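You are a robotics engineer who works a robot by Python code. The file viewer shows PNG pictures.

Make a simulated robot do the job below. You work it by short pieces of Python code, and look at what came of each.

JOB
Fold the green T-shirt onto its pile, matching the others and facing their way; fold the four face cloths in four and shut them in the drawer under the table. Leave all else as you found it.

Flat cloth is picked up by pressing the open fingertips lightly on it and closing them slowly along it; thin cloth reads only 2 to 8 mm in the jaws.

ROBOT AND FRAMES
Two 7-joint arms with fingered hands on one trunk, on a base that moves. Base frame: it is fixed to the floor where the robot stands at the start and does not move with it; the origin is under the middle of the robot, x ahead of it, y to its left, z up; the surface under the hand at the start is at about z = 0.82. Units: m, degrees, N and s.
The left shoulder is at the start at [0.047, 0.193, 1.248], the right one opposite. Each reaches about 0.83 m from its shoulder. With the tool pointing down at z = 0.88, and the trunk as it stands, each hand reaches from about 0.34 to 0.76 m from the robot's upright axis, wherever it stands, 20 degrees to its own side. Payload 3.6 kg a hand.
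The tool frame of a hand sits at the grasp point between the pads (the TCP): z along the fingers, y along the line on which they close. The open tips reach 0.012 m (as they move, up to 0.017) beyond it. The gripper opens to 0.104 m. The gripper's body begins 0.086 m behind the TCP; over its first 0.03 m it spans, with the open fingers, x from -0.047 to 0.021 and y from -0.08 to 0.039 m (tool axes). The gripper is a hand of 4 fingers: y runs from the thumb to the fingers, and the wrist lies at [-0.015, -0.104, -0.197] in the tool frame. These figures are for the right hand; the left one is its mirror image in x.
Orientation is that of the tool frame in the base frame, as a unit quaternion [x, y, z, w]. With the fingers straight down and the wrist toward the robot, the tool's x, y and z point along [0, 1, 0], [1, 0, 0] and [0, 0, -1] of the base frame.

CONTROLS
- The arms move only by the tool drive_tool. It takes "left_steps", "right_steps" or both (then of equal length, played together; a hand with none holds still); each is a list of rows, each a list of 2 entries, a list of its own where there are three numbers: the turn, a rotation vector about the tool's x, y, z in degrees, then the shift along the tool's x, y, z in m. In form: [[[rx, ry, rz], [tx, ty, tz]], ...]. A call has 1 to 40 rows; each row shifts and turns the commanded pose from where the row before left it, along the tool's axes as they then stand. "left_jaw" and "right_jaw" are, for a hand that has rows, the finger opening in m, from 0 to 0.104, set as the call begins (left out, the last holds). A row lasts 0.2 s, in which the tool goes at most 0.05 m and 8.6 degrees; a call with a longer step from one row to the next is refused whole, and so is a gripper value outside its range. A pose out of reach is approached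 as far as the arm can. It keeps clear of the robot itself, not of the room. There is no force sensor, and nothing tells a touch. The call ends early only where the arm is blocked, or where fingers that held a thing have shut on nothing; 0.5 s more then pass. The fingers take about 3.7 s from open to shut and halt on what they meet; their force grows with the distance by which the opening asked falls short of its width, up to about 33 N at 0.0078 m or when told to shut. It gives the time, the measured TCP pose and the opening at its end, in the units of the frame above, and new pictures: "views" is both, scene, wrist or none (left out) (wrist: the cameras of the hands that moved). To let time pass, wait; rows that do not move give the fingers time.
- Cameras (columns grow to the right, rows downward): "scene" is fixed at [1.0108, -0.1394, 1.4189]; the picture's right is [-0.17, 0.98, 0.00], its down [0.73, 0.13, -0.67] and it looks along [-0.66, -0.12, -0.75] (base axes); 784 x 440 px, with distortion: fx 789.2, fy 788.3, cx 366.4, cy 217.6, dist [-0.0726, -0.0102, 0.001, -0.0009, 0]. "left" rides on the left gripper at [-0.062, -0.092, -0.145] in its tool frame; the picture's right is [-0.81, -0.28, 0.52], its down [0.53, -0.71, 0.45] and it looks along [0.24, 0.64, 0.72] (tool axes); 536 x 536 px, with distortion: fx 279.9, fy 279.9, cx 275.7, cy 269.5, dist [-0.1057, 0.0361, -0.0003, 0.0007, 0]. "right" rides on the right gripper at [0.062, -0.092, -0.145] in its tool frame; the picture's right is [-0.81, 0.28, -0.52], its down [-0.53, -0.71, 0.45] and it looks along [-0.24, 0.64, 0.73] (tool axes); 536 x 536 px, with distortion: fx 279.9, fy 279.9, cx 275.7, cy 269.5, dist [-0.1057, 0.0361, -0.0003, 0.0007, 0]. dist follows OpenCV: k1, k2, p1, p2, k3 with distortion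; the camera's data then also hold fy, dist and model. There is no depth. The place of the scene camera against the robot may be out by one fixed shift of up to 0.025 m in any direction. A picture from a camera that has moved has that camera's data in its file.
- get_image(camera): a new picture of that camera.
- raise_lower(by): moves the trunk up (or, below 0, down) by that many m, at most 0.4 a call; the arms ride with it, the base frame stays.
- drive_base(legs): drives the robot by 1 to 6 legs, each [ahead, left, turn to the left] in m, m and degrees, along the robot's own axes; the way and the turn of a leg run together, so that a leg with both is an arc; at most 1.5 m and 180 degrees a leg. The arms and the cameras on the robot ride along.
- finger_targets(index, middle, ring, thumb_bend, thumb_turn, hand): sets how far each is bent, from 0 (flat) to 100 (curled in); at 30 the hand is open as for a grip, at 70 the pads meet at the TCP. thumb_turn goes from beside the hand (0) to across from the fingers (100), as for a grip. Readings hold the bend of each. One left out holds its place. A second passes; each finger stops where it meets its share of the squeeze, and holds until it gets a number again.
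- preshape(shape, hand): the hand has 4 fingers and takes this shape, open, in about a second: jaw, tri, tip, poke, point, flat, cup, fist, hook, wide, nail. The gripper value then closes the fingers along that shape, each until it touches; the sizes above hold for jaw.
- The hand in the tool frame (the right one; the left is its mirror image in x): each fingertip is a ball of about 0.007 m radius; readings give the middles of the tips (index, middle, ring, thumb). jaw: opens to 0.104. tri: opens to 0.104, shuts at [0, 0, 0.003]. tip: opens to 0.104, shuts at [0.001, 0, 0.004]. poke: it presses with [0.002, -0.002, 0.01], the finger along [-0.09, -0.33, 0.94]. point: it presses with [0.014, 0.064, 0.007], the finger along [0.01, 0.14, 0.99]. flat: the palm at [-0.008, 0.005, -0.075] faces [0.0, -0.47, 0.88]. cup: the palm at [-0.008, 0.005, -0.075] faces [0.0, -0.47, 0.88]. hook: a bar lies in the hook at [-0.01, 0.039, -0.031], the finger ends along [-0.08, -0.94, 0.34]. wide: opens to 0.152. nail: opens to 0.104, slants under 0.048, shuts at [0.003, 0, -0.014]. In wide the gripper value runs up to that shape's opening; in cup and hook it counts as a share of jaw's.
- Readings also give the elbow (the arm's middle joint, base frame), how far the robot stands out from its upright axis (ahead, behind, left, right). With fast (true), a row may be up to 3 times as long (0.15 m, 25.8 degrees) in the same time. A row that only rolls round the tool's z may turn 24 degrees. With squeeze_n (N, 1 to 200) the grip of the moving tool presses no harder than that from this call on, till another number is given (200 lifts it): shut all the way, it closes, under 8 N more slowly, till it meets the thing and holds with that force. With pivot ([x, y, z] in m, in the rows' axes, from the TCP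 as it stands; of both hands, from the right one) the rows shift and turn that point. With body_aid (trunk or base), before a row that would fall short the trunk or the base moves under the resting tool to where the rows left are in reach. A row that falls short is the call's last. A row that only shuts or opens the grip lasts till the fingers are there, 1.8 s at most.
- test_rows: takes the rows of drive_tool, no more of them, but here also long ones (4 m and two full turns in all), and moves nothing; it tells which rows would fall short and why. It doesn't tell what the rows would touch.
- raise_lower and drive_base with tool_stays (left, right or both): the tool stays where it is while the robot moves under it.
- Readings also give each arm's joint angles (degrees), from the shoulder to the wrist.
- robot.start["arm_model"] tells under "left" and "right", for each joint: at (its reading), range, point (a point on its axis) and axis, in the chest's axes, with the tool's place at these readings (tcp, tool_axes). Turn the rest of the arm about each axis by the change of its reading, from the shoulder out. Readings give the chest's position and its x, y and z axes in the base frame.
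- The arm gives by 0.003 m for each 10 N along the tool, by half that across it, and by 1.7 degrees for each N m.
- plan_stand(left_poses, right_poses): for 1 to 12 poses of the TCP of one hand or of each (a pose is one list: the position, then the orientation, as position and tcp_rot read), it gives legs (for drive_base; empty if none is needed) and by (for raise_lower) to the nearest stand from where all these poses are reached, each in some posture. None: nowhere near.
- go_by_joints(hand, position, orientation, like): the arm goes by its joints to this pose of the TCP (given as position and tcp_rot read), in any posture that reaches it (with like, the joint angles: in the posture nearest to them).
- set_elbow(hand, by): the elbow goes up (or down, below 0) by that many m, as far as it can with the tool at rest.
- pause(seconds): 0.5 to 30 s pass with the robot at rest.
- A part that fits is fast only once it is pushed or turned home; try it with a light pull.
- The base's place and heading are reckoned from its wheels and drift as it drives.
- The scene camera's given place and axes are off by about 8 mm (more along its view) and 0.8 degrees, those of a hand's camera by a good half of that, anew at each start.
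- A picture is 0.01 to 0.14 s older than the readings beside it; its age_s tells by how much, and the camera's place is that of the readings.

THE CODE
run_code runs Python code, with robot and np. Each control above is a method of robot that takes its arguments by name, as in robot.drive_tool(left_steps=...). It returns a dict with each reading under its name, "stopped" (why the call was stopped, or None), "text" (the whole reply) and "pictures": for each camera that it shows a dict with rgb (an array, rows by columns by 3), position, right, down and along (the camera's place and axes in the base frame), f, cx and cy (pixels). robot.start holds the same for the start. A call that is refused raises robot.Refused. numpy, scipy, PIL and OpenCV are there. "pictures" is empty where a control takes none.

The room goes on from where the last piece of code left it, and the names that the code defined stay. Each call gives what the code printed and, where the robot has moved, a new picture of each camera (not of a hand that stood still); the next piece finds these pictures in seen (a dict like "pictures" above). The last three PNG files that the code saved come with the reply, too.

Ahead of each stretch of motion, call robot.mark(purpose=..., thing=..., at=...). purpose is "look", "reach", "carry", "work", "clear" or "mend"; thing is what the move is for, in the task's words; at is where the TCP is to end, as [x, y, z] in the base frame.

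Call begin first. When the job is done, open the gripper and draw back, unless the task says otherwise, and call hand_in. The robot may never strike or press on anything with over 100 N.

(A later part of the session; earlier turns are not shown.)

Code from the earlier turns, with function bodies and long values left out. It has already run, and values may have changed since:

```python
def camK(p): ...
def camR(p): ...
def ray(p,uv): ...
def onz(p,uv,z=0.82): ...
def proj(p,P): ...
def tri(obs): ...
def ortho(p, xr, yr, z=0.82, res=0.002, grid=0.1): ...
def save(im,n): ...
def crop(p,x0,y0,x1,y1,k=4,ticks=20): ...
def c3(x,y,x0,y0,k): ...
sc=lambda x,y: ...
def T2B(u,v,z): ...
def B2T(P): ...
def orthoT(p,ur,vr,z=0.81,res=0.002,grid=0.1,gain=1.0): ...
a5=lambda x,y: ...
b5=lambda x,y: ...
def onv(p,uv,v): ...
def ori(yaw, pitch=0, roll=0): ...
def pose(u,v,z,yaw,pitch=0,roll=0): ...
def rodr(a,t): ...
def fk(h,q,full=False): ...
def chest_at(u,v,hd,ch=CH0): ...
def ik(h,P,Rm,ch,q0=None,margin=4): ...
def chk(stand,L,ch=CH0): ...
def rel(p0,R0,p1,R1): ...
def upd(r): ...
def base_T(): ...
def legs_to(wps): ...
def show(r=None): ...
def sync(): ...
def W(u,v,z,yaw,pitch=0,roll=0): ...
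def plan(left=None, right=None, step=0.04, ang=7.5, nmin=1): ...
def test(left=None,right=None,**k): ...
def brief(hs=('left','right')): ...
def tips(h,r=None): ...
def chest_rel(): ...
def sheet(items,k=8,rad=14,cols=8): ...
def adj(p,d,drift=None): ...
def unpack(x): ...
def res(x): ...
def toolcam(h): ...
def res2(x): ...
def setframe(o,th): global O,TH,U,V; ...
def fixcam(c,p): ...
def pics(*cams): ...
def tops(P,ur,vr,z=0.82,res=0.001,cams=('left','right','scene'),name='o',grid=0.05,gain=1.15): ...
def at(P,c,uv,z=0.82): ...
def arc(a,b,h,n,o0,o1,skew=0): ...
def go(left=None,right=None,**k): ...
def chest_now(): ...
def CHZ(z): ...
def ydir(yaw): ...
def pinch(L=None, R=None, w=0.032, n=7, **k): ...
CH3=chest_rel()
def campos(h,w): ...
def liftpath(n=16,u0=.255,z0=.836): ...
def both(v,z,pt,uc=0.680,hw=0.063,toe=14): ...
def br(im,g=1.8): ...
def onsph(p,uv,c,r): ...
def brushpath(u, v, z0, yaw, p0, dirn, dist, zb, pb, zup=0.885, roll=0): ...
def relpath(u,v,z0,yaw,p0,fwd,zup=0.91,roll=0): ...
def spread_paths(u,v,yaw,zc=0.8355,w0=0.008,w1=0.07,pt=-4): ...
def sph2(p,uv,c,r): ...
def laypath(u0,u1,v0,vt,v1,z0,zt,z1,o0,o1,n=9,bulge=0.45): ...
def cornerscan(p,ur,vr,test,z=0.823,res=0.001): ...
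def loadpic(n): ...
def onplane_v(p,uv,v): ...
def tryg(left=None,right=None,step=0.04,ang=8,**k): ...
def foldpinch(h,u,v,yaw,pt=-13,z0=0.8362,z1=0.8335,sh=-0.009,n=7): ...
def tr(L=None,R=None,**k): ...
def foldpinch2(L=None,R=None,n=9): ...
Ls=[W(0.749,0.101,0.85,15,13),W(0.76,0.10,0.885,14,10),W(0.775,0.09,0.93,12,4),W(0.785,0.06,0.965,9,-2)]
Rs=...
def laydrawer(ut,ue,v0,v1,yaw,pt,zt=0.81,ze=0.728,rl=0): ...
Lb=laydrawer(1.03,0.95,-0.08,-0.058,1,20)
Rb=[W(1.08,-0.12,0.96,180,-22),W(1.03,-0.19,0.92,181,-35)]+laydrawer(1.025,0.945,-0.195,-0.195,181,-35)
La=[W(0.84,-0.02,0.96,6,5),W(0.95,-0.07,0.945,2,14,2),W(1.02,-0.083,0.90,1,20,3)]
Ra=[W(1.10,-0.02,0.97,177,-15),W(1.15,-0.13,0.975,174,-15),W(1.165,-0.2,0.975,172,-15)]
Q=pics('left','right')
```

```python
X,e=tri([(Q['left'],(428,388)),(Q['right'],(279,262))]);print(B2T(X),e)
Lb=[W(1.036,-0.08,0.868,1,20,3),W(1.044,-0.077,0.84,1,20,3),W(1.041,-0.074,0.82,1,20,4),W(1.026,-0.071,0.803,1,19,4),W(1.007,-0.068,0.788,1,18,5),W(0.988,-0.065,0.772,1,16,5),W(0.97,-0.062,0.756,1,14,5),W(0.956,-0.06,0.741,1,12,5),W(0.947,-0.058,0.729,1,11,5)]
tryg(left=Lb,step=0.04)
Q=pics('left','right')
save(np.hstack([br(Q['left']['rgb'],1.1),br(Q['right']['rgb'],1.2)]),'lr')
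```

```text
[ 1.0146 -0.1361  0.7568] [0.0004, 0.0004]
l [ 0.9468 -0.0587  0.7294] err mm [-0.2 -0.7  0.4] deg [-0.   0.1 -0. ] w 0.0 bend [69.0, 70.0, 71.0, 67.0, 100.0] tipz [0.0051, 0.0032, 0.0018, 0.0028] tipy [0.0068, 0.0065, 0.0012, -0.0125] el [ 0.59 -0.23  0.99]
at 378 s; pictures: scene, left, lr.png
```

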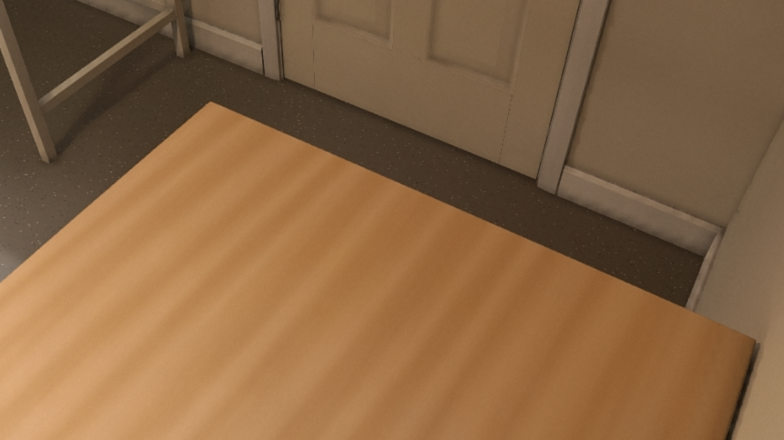

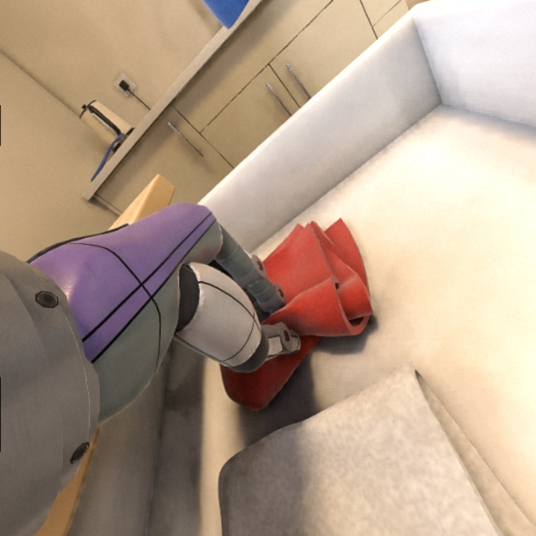

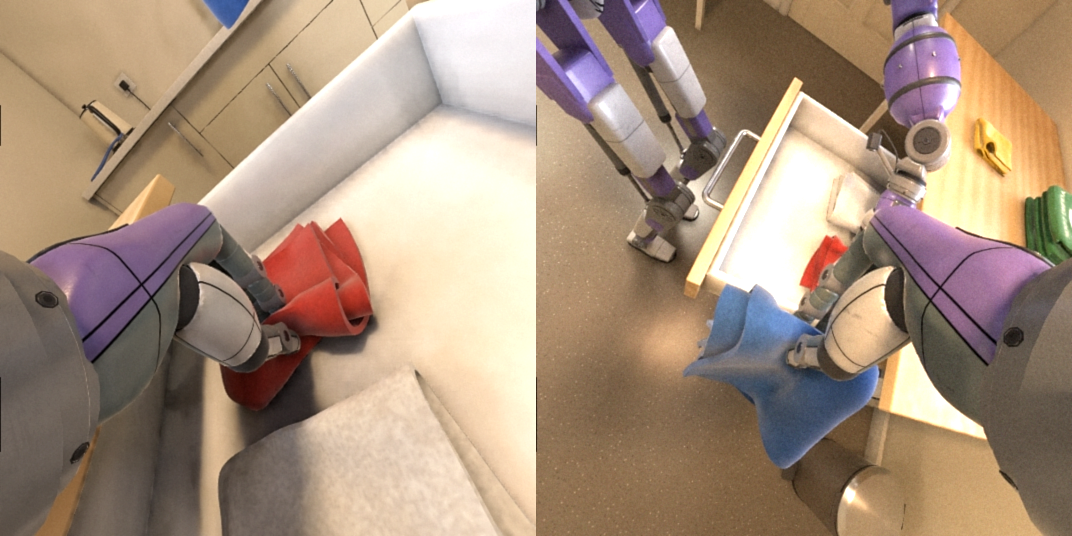

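```python
robot.mark(purpose='clear',thing='red face cloth (folded)',at=list(map(float,T2B(0.78,-0.08,0.93))))
Ls=[W(0.947,-0.058,0.729,1,11,5),W(0.945,-0.058,0.729,1,11,5),W(0.942,-0.058,0.731,1,11,5),W(0.939,-0.058,0.735,1,10,5),W(0.936,-0.059,0.743,1,9,5),W(0.933,-0.061,0.758,1,7,4),W(0.925,-0.066,0.79,1,4,3),W(0.88,-0.075,0.86,2,0,0)]
tryg(left=Ls,lj=0.04,step=0.04)
robot.mark(purpose='carry',thing='blue face cloth (folded)',at=list(map(float,T2B(0.95,-0.195,0.728))))
Ls=[W(0.80,-0.08,0.9,4,0),W(0.73,-0.08,0.93,8,0)];Rs=[W(1.09,-0.195,0.955,177,-25),W(1.025,-0.19,0.90,181,-35)]
tryg(Ls,Rs,step=0.04)
Q=pics('left','right')
save(np.hstack([orthoT(Q[k],(0.7,1.14),(-0.3,0.06),z=0.71,res=0.0006,grid=0.05,gain=1.0) for k in ('left','right')]),'o')
```

```text
l [ 0.8789 -0.0755  0.8601] err mm [-1.1 -0.5  0.1] deg [ 0.1  0.3 -0.2] w 0.0416 bend [54.0, 55.0, 54.0, 53.0, 100.0] tipz [0.0039, 0.0044, -0.0002, 0.0028] tipy [0.0275, 0.027, 0.0276, -0.0284] el [ 0.51 -0.19  1.06]
l [ 0.7295 -0.0806  0.9298] err mm [-0.5 -0.6 -0.2] deg [-0.2  0.3  0.1] w 0.0416 bend [54.0, 55.0, 54.0, 53.0, 100.0] tipz [0.0039, 0.0044, -0.0002, 0.0028] tipy [0.0275, 0.027, 0.0276, -0.0284] el [ 0.39 -0.25  1.11]
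r [ 1.0242 -0.1893  0.9001] err mm [-0.8  0.7  0.1] deg [-0.  -0.4  0.3] w 0.0 bend [70.0, 71.0, 71.0, 65.0, 100.0] tipz [0.0048, 0.0057, 0.0006, 0.0042] tipy [0.003, 0.0012, 0.0004, -0.0202] el [ 1.25 -0.31  1.14]
at 383 s; pictures: scene, right, left, o.png
```

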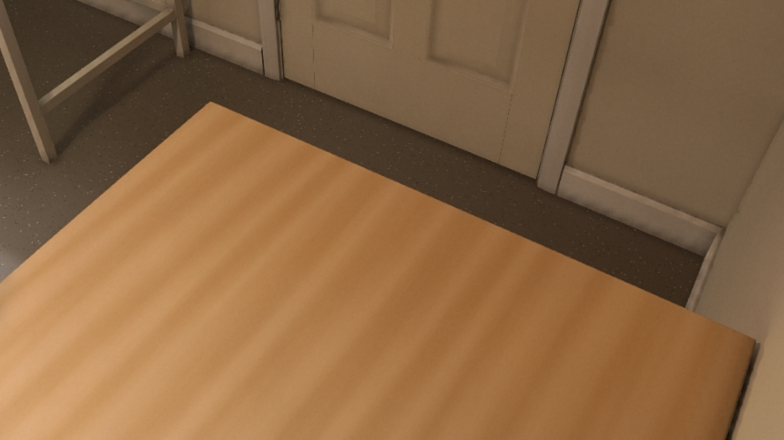

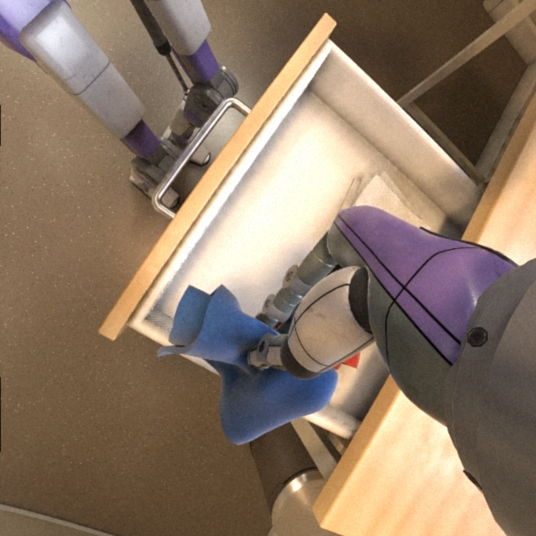

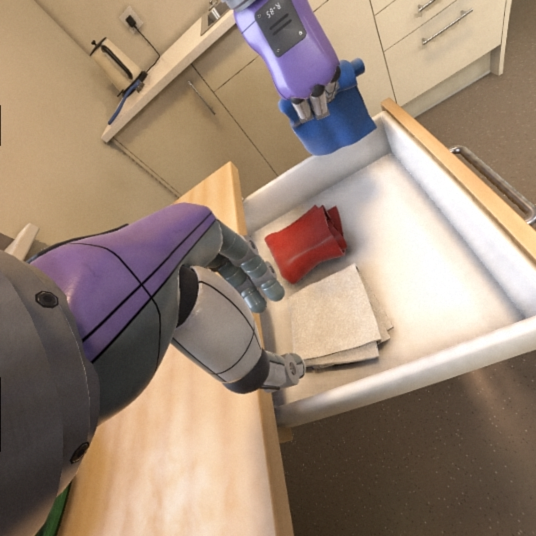

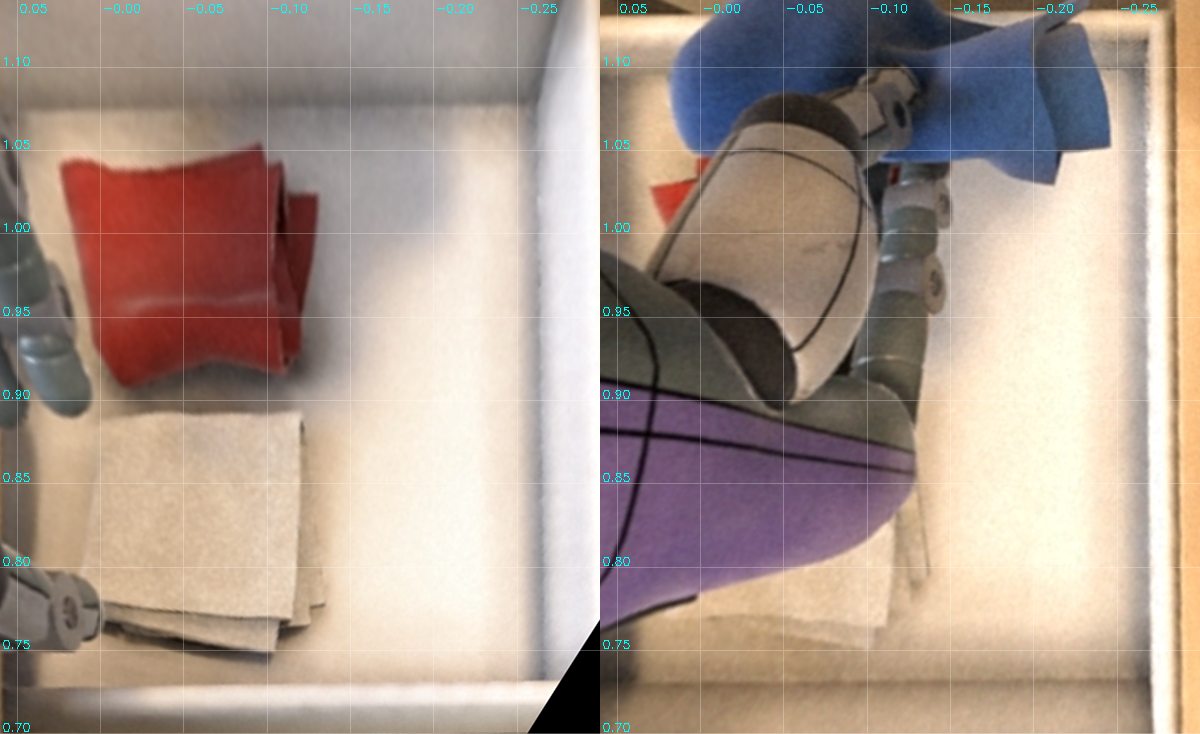

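```python
Rb=laydrawer(1.03,0.94,-0.185,-0.194,180,-33,zt=0.805,ze=0.729)
tryg(right=Rb,step=0.04)
Q=pics('left','right')
save(np.hstack([br(crop(Q['left'],260,100,500,340,k=3),1.1),br(crop(Q['right'],90,250,370,490,k=3),1.3)]),'z')
```

```text
r [ 0.939  -0.1931  0.7288] err mm [-1.   0.9 -0.2] deg [ 0.1 -0.2 -0.1] w 0.0 bend [70.0, 71.0, 71.0, 65.0, 100.0] tipz [0.0048, 0.0054, 0.0006, 0.0042] tipy [0.003, 0.0017, 0.0004, -0.0202] el [ 1.18 -0.27  1.04]
at 386 s; pictures: scene, right, z.png
```

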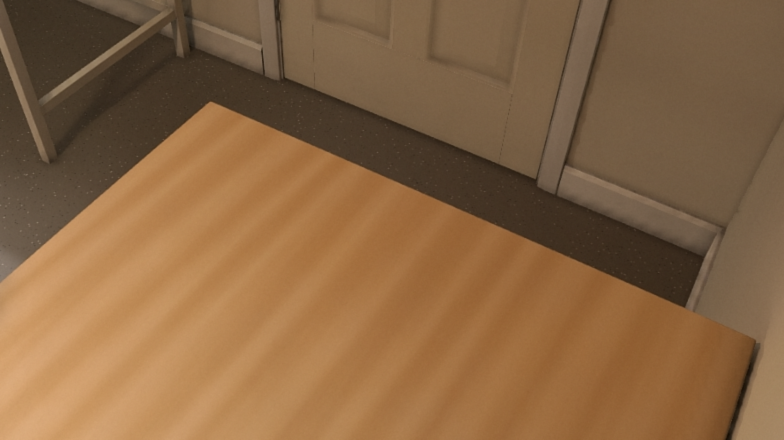

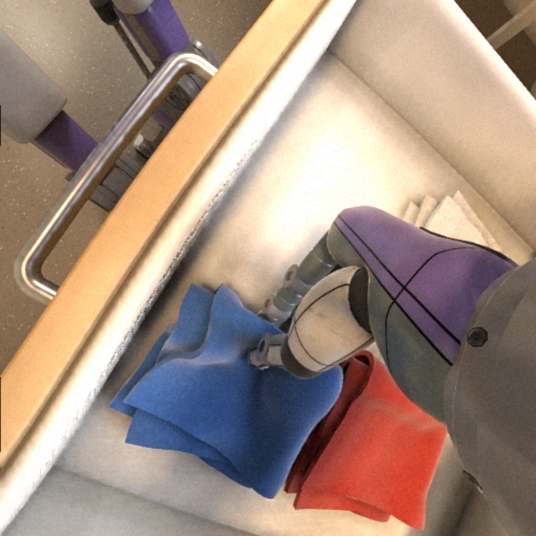

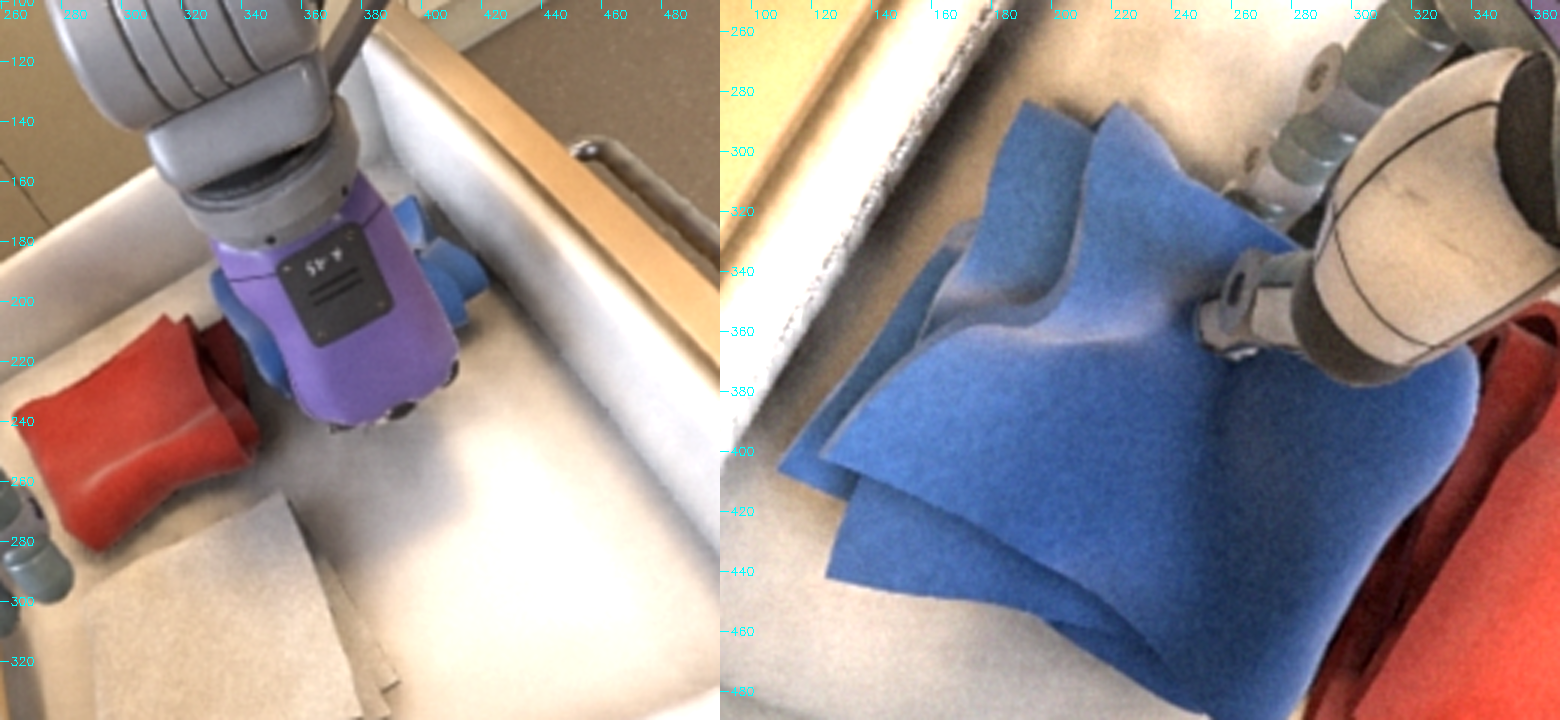

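```python
robot.mark(purpose='clear',thing='blue face cloth (folded)',at=list(map(float,T2B(0.9,-0.12,0.93))))
Rs=[W(0.939,-0.194,0.729,180,-33),W(0.937,-0.194,0.729,180,-33),W(0.933,-0.194,0.731,180,-33),W(0.925,-0.194,0.735,180,-33),W(0.913,-0.194,0.744,180,-31),W(0.905,-0.19,0.77,180,-27),W(0.905,-0.16,0.84,180,-20),W(0.91,-0.07,0.93,172,-13)]
tryg(right=Rs,rj=0.036,step=0.04)
Q=pics('left','right')
save(np.hstack([orthoT(Q[k],(0.7,1.14),(-0.3,0.06),z=0.712,res=0.0006,grid=0.05,gain=1.1) for k in ('left','right')]),'o')
chk((0.45,-0.43,103),[('right',(0.456,0.208,0.837,180,-13,-3)),('right',(0.456,0.208,0.837,180,-13,-10))],CH3)
chk((0.66,-0.53,90),[('right',(0.88,-0.19,0.82,180,-30,0)),('right',(0.785,-0.195,0.729,180,-10,0)),('right',(0.9,-0.35,0.73,100,45,10)),('right',(0.9,-0.025,0.73,100,45,10))],CH3)
```

```text
r [ 0.9091 -0.0695  0.9309] err mm [-0.9  0.5  0.9] deg [-0.1 -0.1 -0. ] w 0.0367 bend [57.0, 56.0, 56.0, 56.0, 100.0] tipz [0.0044, 0.0035, 0.0007, 0.0032] tipy [0.0251, 0.0246, 0.0261, -0.0258] el [ 1.2  -0.24  1.12]
r (0.456, 0.208, 0.837, 180, -13, -3) OK  [ 77   5  -9  47  33 -89 -73] [ 0.59 -0.07  1.04]
r (0.456, 0.208, 0.837, 180, -13, -10) OK  [ 71   9 -15  59  36 -87 -71] [ 0.61 -0.08  1.01]
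r (0.88, -0.19, 0.82, 180, -30, 0) OK  [  35   37  -24  123   47 -107  -48] [ 1.03 -0.4   0.96]
r (0.785, -0.195, 0.729, 180, -10, 0) OK  [ 27  28 -25 110  50 -84 -58] [ 0.99 -0.43  0.93]
r (0.9, -0.35, 0.73, 100, 45, 10) OK  [-35  27  -2  97   7  47  15] [ 1.   -0.7   1.04]
r (0.9, -0.025, 0.73, 100, 45, 10) OK  [ 19  33 -19  79  10  19  27] [ 1.02 -0.47  0.94]
at 390 s; pictures: scene, right, o.png
```

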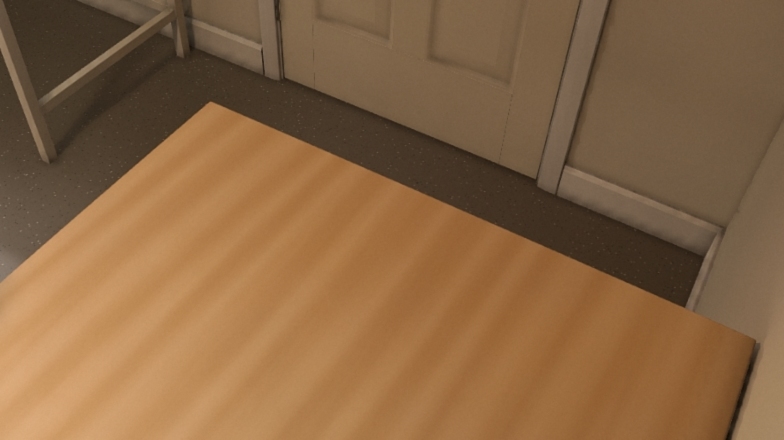

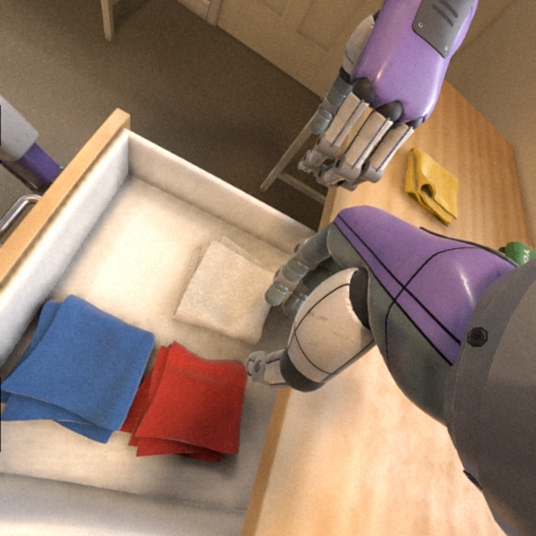

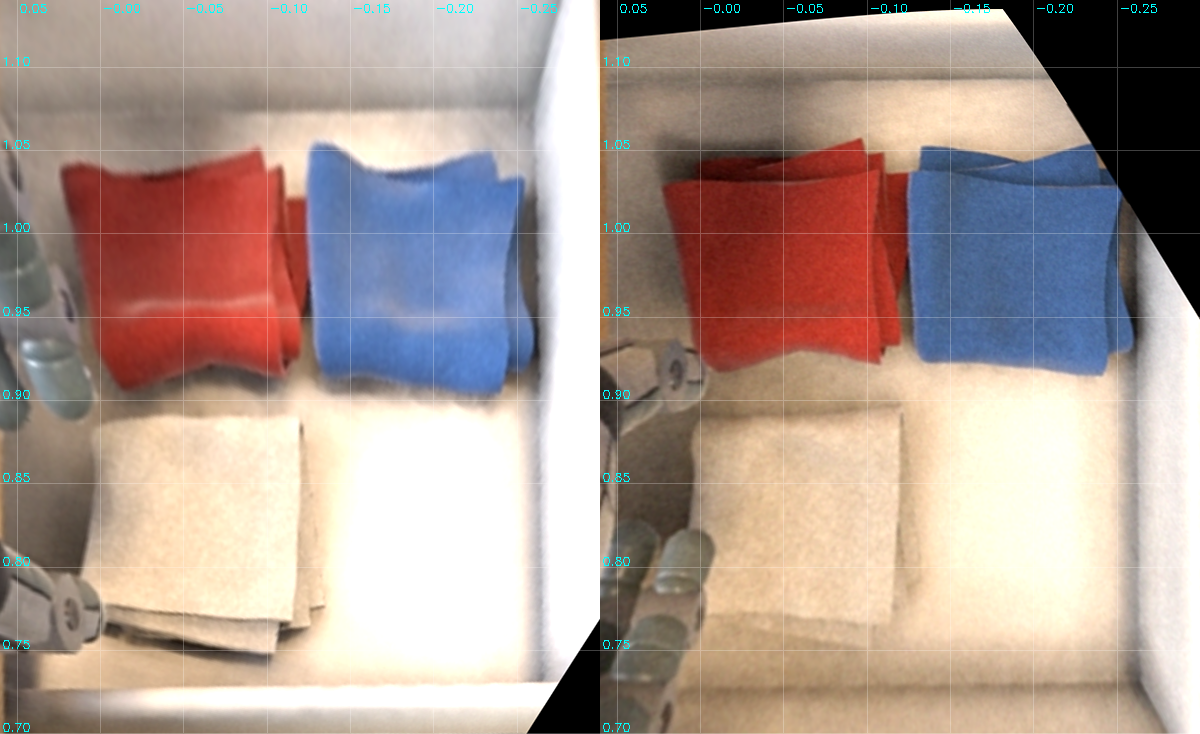

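```python
robot.mark(purpose='reach',thing='yellow face cloth (folded)',at=list(map(float,T2B(0.456,0.208,0.885))))
r=upd(robot.drive_base(legs=legs_to([(0.45,-0.455,102)])));sync();show()
print(r['text'][:r['text'].find('time_s')])
Q=pics('left','right')
save(np.hstack([orthoT(Q[k],(0.36,0.64),(0.08,0.34),z=0.828,res=0.0005,grid=0.02,gain=1.1) for k in ('left','right')]),'o')
```

```text
stopped: None t 393.3 base [  0.452  -0.459 102.719] out [0.51, 0.26, 0.47, 0.48] trunk [-0.437, 0.099] chest [ 0.4414 -0.4147  1.2148] pitch 24.7
  left [ 0.2996 -0.0425  0.9296] w 0.0416 q [88.4, 46.9, -71.9, 111.6, 87.4, -60.4, -24.9] el [ 0.001 -0.277  1.111]
  right [0.4732 0.0055 0.9305] w 0.0367 q [89.8, 48.4, -69.3, 109.4, -95.2, 74.8, 155.0] el [ 0.79  -0.102  1.12 ]
at 393 s; pictures: scene, right, left, o.png
```

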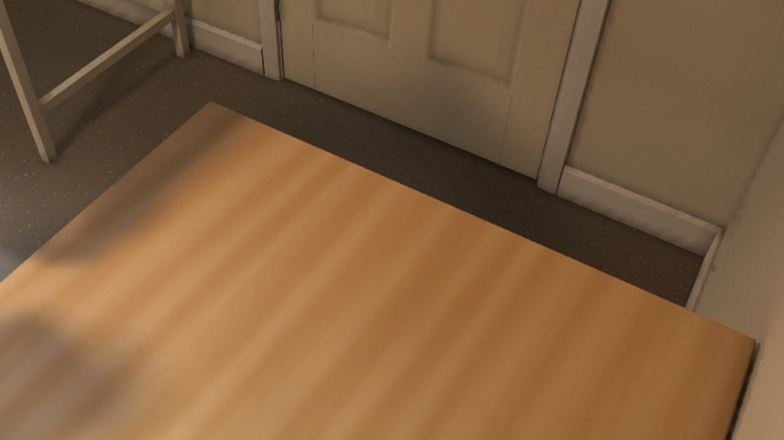

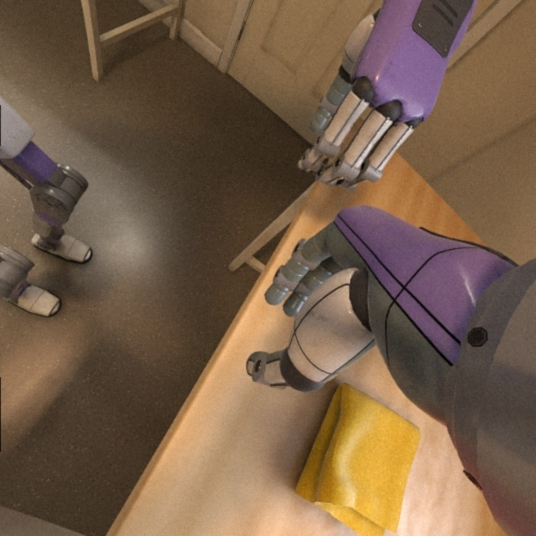

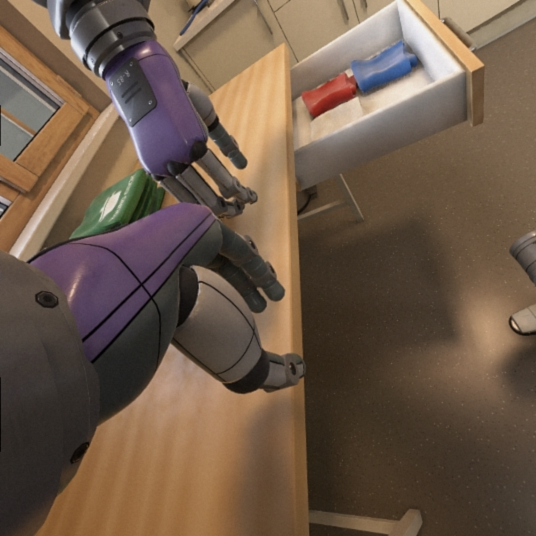

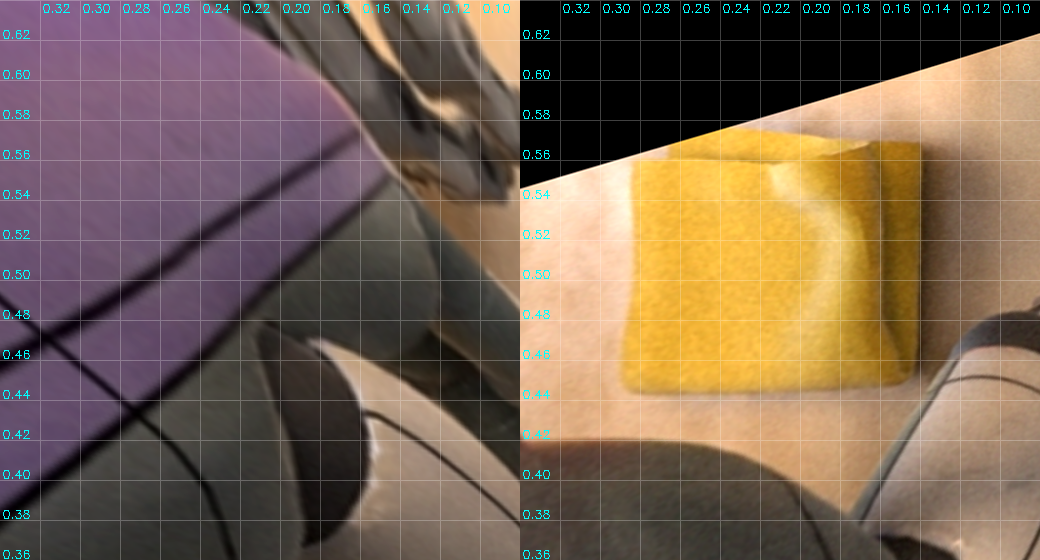

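```python
Rs=[W(0.465,0.15,0.915,181,-13,-5),W(0.461,0.205,0.878,180,-13,-7)]
print(tr(R=Rs+[W(0.461,0.208,0.835,180,-13,-7)]))
if tryg(right=Rs,rj=0.04,step=0.04):
    Q=pics('right')
    save(orthoT(Q['right'],(0.38,0.62),(0.1,0.32),z=0.828,res=0.0004,grid=0.02,gain=1.1),'o')
```

```text
every row is in reach
r [0.4619 0.2043 0.8785] err mm [ 0.9 -0.7  0.5] deg [-0.3  0.   0.1] w 0.0396 bend [55.0, 54.0, 55.0, 55.0, 100.0] tipz [0.0041, 0.0048, 0.0005, 0.0027] tipy [0.0267, 0.0262, 0.0277, -0.0274] el [ 0.66 -0.06  1.12]
at 396 s; pictures: scene, right, o.png
```

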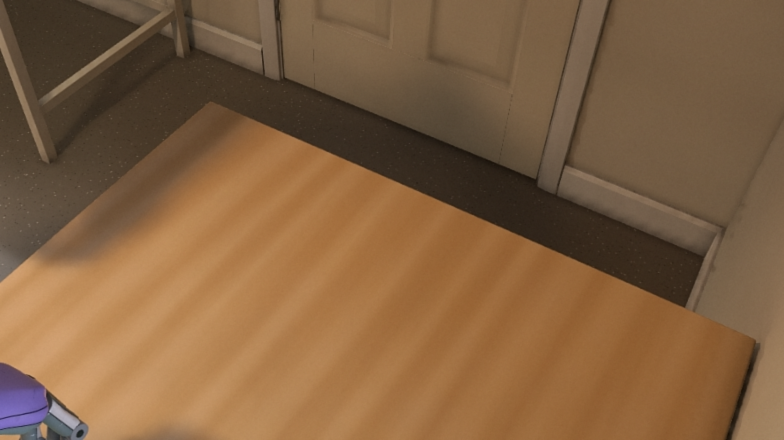

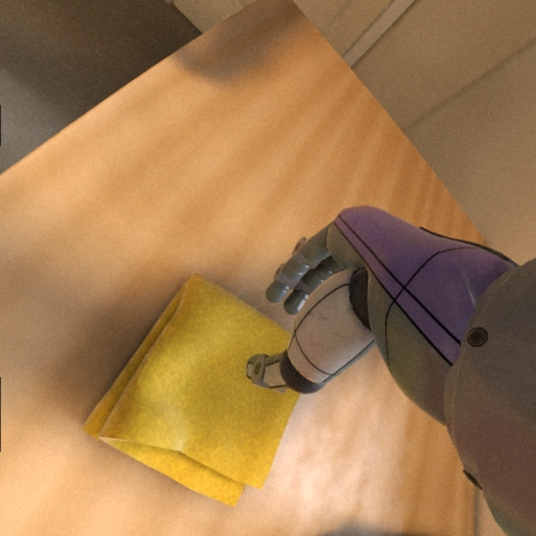

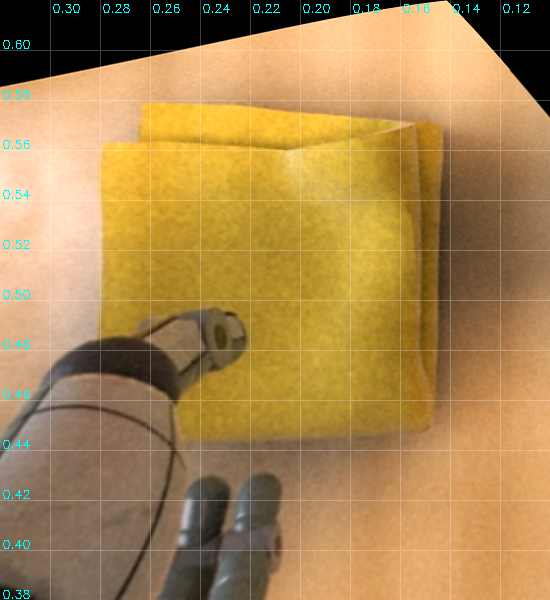

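```python
robot.mark(purpose='reach',thing='yellow face cloth (folded)',at=list(map(float,T2B(0.473,0.209,0.835))))
foldpinch2(R=(0.4595,0.209,181,-13,-0.013,-5))
robot.mark(purpose='carry',thing='yellow face cloth (folded)',at=list(map(float,T2B(0.79,-0.19,0.729))))
Rs=[W(0.475,0.209,0.85,181,-13,-5),W(0.485,0.2,0.885,181,-13,-4),W(0.495,0.18,0.93,182,-13,-2),W(0.505,0.12,0.965,184,-15,0)]
tryg(right=Rs,step=0.035)
Q=pics('left','right')
save(np.hstack([br(Q['left']['rgb'],1.1),br(Q['right']['rgb'],1.2)]),'lr')
```

```text
r [0.46   0.2081 0.8384] err mm [ 0.5 -0.9  1.2] deg [ 0.  -0.3  0.3] w 0.0398 bend [55.0, 54.0, 55.0, 55.0, 100.0] tipz [0.0033, 0.0048, 0.0005, 0.0027] tipy [0.0262, 0.0262, 0.0277, -0.0274] el [ 0.62 -0.06  1.11]
r [0.4736 0.2087 0.8368] err mm [ 1.1 -0.6  2.6] deg [ 0.2 -0.4  0.3] w 0.0026 bend [71.0, 70.0, 71.0, 62.0, 100.0] tipz [0.0037, 0.0046, 0.0007, 0.0041] tipy [0.0021, 0.0044, 0.0001, -0.0176] el [ 0.64 -0.06  1.1 ]
r [0.5063 0.1186 0.9661] err mm [ 1.3 -1.4  1.1] deg [ 0.1 -0.3  0.3] w 0.0 bend [70.0, 70.0, 71.0, 64.0, 100.0] tipz [0.0035, 0.0054, 0.0007, 0.0035] tipy [0.0021, 0.0043, 0.0001, -0.0164] el [ 0.75 -0.07  1.14]
at 401 s; pictures: scene, right, lr.png
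```

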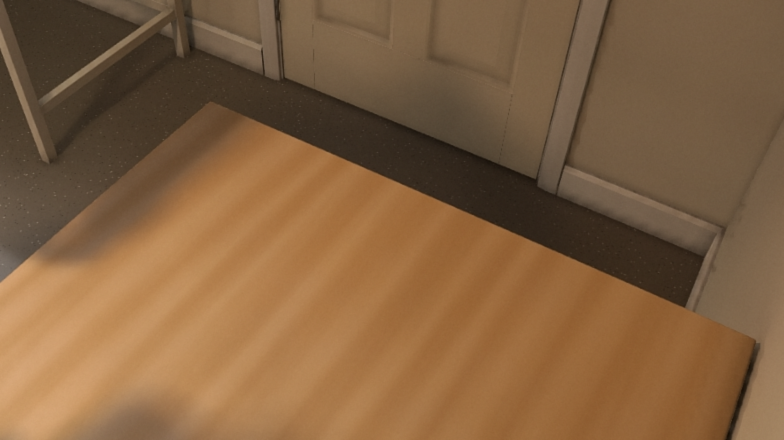

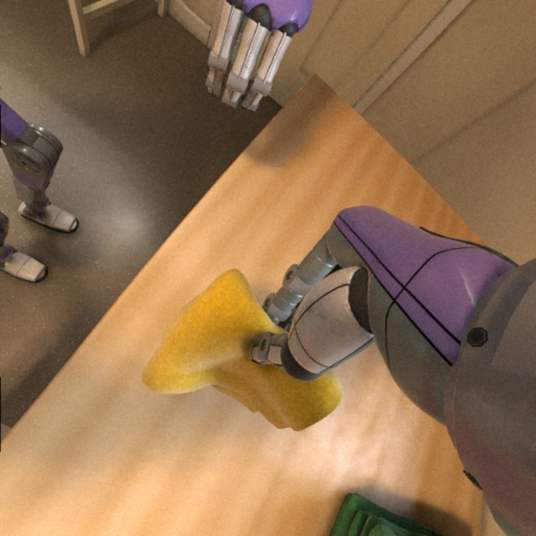

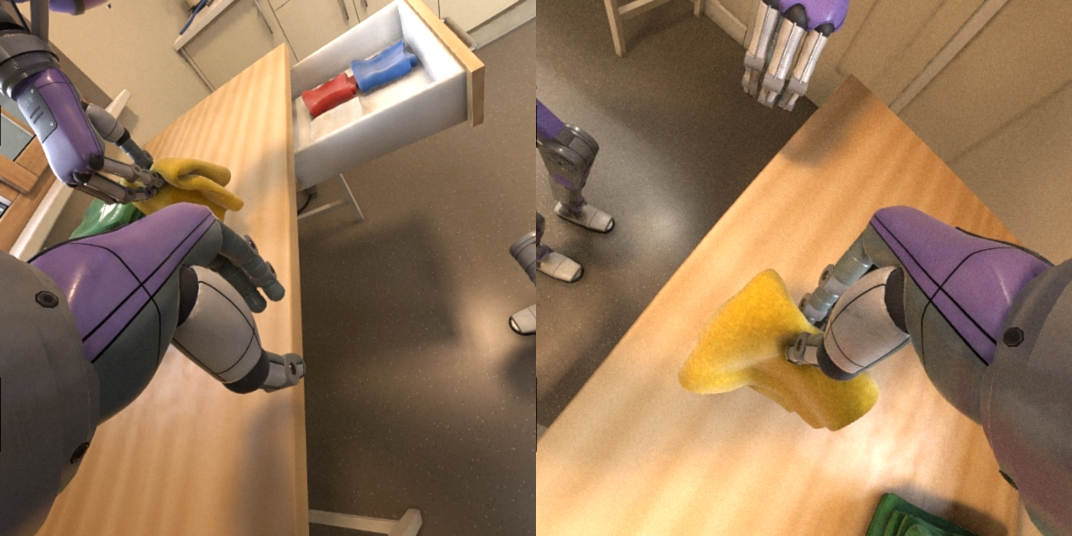

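```python
r=upd(robot.drive_base(legs=legs_to([(0.67,-0.55,90)])));sync();show()
print(r['text'][:r['text'].find('time_s')])
Rs=[W(0.865,-0.11,0.95,178,-24),W(0.875,-0.175,0.905,180,-33)]
tryg(right=Rs,step=0.04)
Q=pics('left','right')
save(np.hstack([orthoT(Q[k],(0.66,1.14),(-0.34,0.06),z=0.70,res=0.0007,grid=0.05,gain=1.1) for k in ('left','right')]),'o')
```

```text
stopped: None t 404.9 base [ 0.662 -0.546 90.419] out [0.61, 0.26, 0.47, 0.45] trunk [-0.437, 0.099] chest [ 0.6623 -0.5013  1.2148] pitch 24.7
  left [ 0.603  -0.1074  0.9296] w 0.0416 q [88.4, 46.8, -71.9, 111.6, 87.4, -60.4, -24.8] el [ 0.261 -0.273  1.111]
  right [0.8375 0.0068 0.9654] w 0.0 q [97.4, 39.9, -65.9, 79.6, -89.8, 84.5, 134.8] el [ 1.034 -0.233  1.142]

r [ 0.8761 -0.1759  0.9052] err mm [ 1.1 -0.9  0.2] deg [ 0.  -0.2 -0.1] w 0.0 bend [71.0, 71.0, 71.0, 64.0, 100.0] tipz [0.0041, 0.0047, 0.0007, 0.0027] tipy [0.001, 0.0033, 0.0001, -0.0178] el [ 1.1  -0.31  1.12]
at 407 s; pictures: scene, right, left, o.png
```

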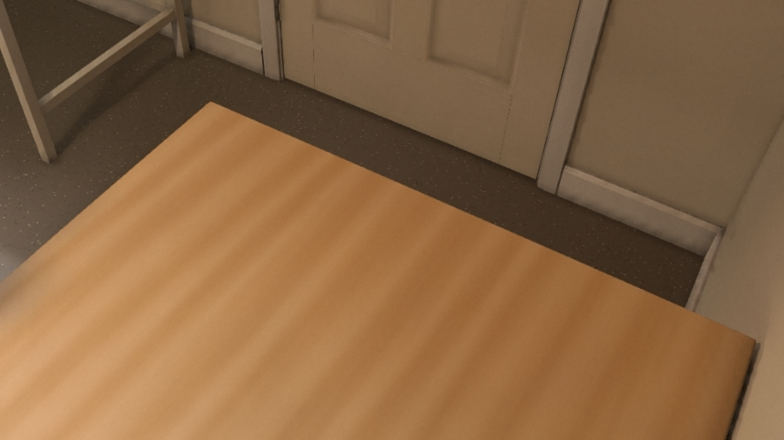

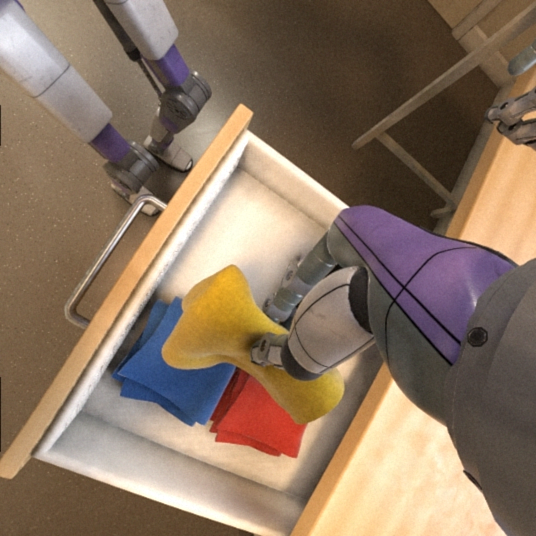

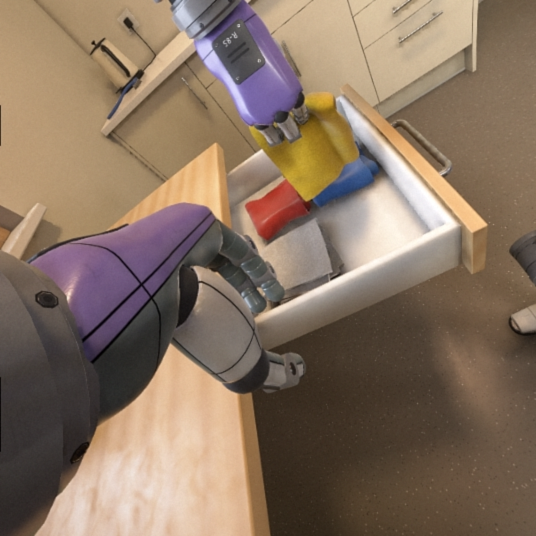

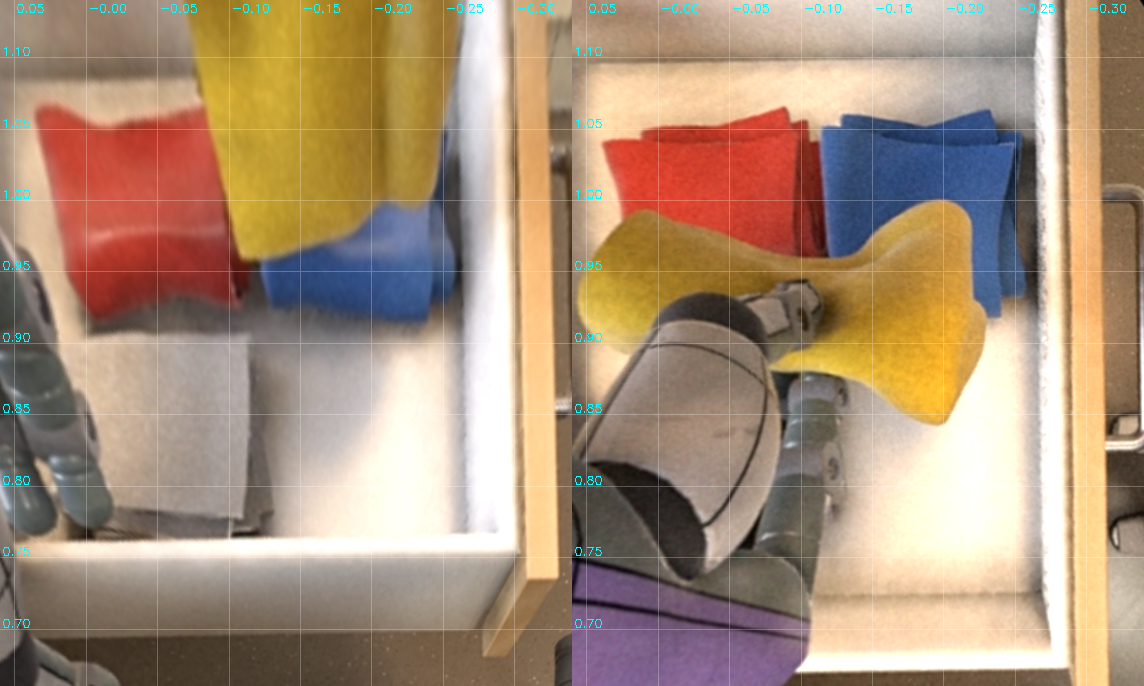

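```python
Rb=[W(0.876,-0.182,0.865,180,-33),W(0.88,-0.185,0.837,180,-33),W(0.877,-0.187,0.817,180,-33),W(0.864,-0.189,0.80,180,-31),W(0.847,-0.19,0.786,180,-28),W(0.83,-0.191,0.77,180,-24),W(0.813,-0.192,0.754,180,-20),W(0.80,-0.192,0.74,180,-16),W(0.793,-0.192,0.729,180,-14)]
tryg(right=Rb,step=0.04)
Q=pics('left','right')
save(np.hstack([br(crop(Q['left'],250,100,500,340,k=3),1.3),br(crop(Q['right'],90,230,390,470,k=3),1.3)]),'z')
```

```text
r [ 0.7932 -0.1922  0.7295] err mm [ 0.2 -0.2  0.5] deg [ 0.2 -0.1 -0. ] w 0.0 bend [70.0, 70.0, 71.0, 64.0, 100.0] tipz [0.0048, 0.0063, 0.0007, 0.0028] tipy [0.0032, 0.0043, 0.0001, -0.016] el [ 1.07 -0.33  1.04]
at 410 s; pictures: scene, right, z.png
```

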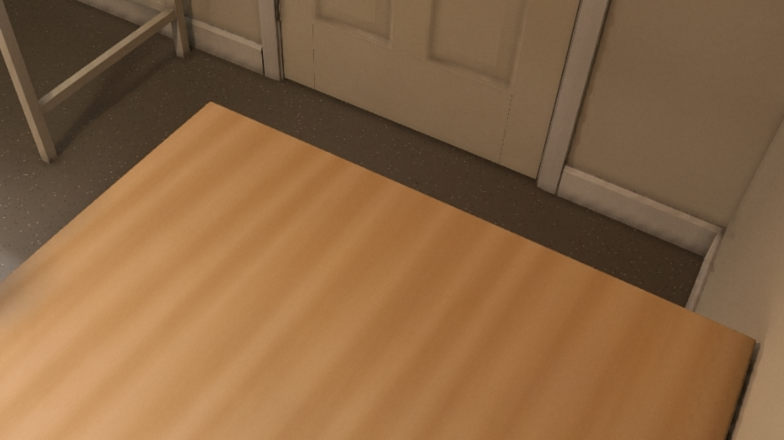

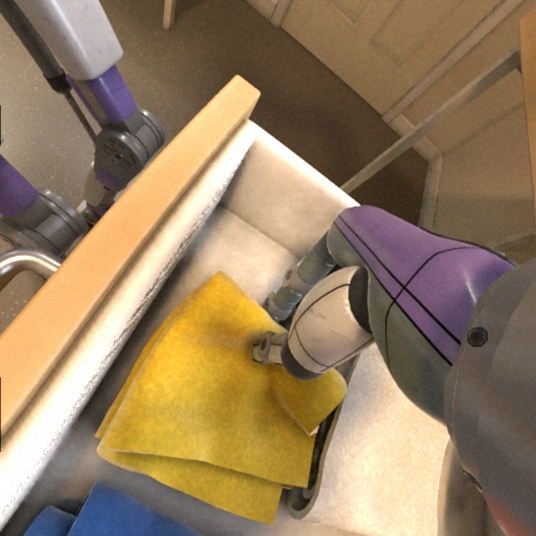

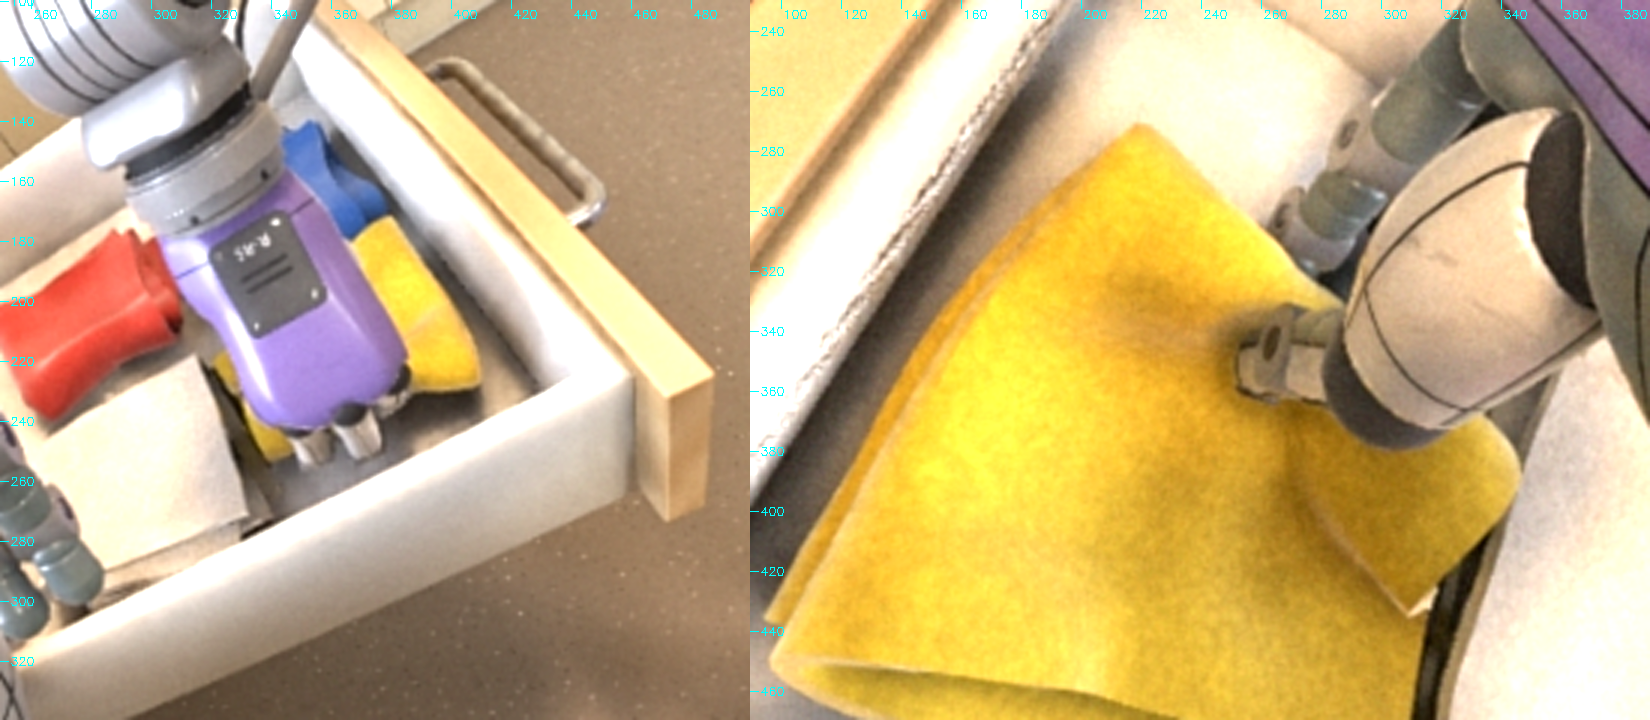

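```python
robot.mark(purpose='clear',thing='yellow face cloth (folded)',at=list(map(float,T2B(0.85,-0.19,0.88))))
Rs=[W(0.793,-0.192,0.729,180,-14),W(0.792,-0.192,0.729,180,-14),W(0.790,-0.192,0.730,180,-14),W(0.787,-0.192,0.734,180,-13),W(0.784,-0.192,0.743,180,-12),W(0.781,-0.192,0.76,180,-11),W(0.785,-0.192,0.79,179,-10),W(0.84,-0.19,0.87,170,-8)]
tryg(right=Rs,rj=0.038,step=0.04)
Q=pics('left','right')
save(np.hstack([orthoT(Q[k],(0.7,1.12),(-0.3,0.06),z=0.712,res=0.0006,grid=0.05,gain=1.1) for k in ('left','right')]),'o')
```

```text
r [ 0.841  -0.1908  0.8705] err mm [ 1.  -0.8  0.5] deg [-0.3  0.1 -0.3] w 0.0381 bend [55.0, 56.0, 55.0, 55.0, 100.0] tipz [0.0037, 0.0038, 0.0009, 0.0032] tipy [0.0262, 0.0262, 0.0269, -0.0272] el [ 1.14 -0.37  1.13]
at 413 s; pictures: scene, right, o.png
```

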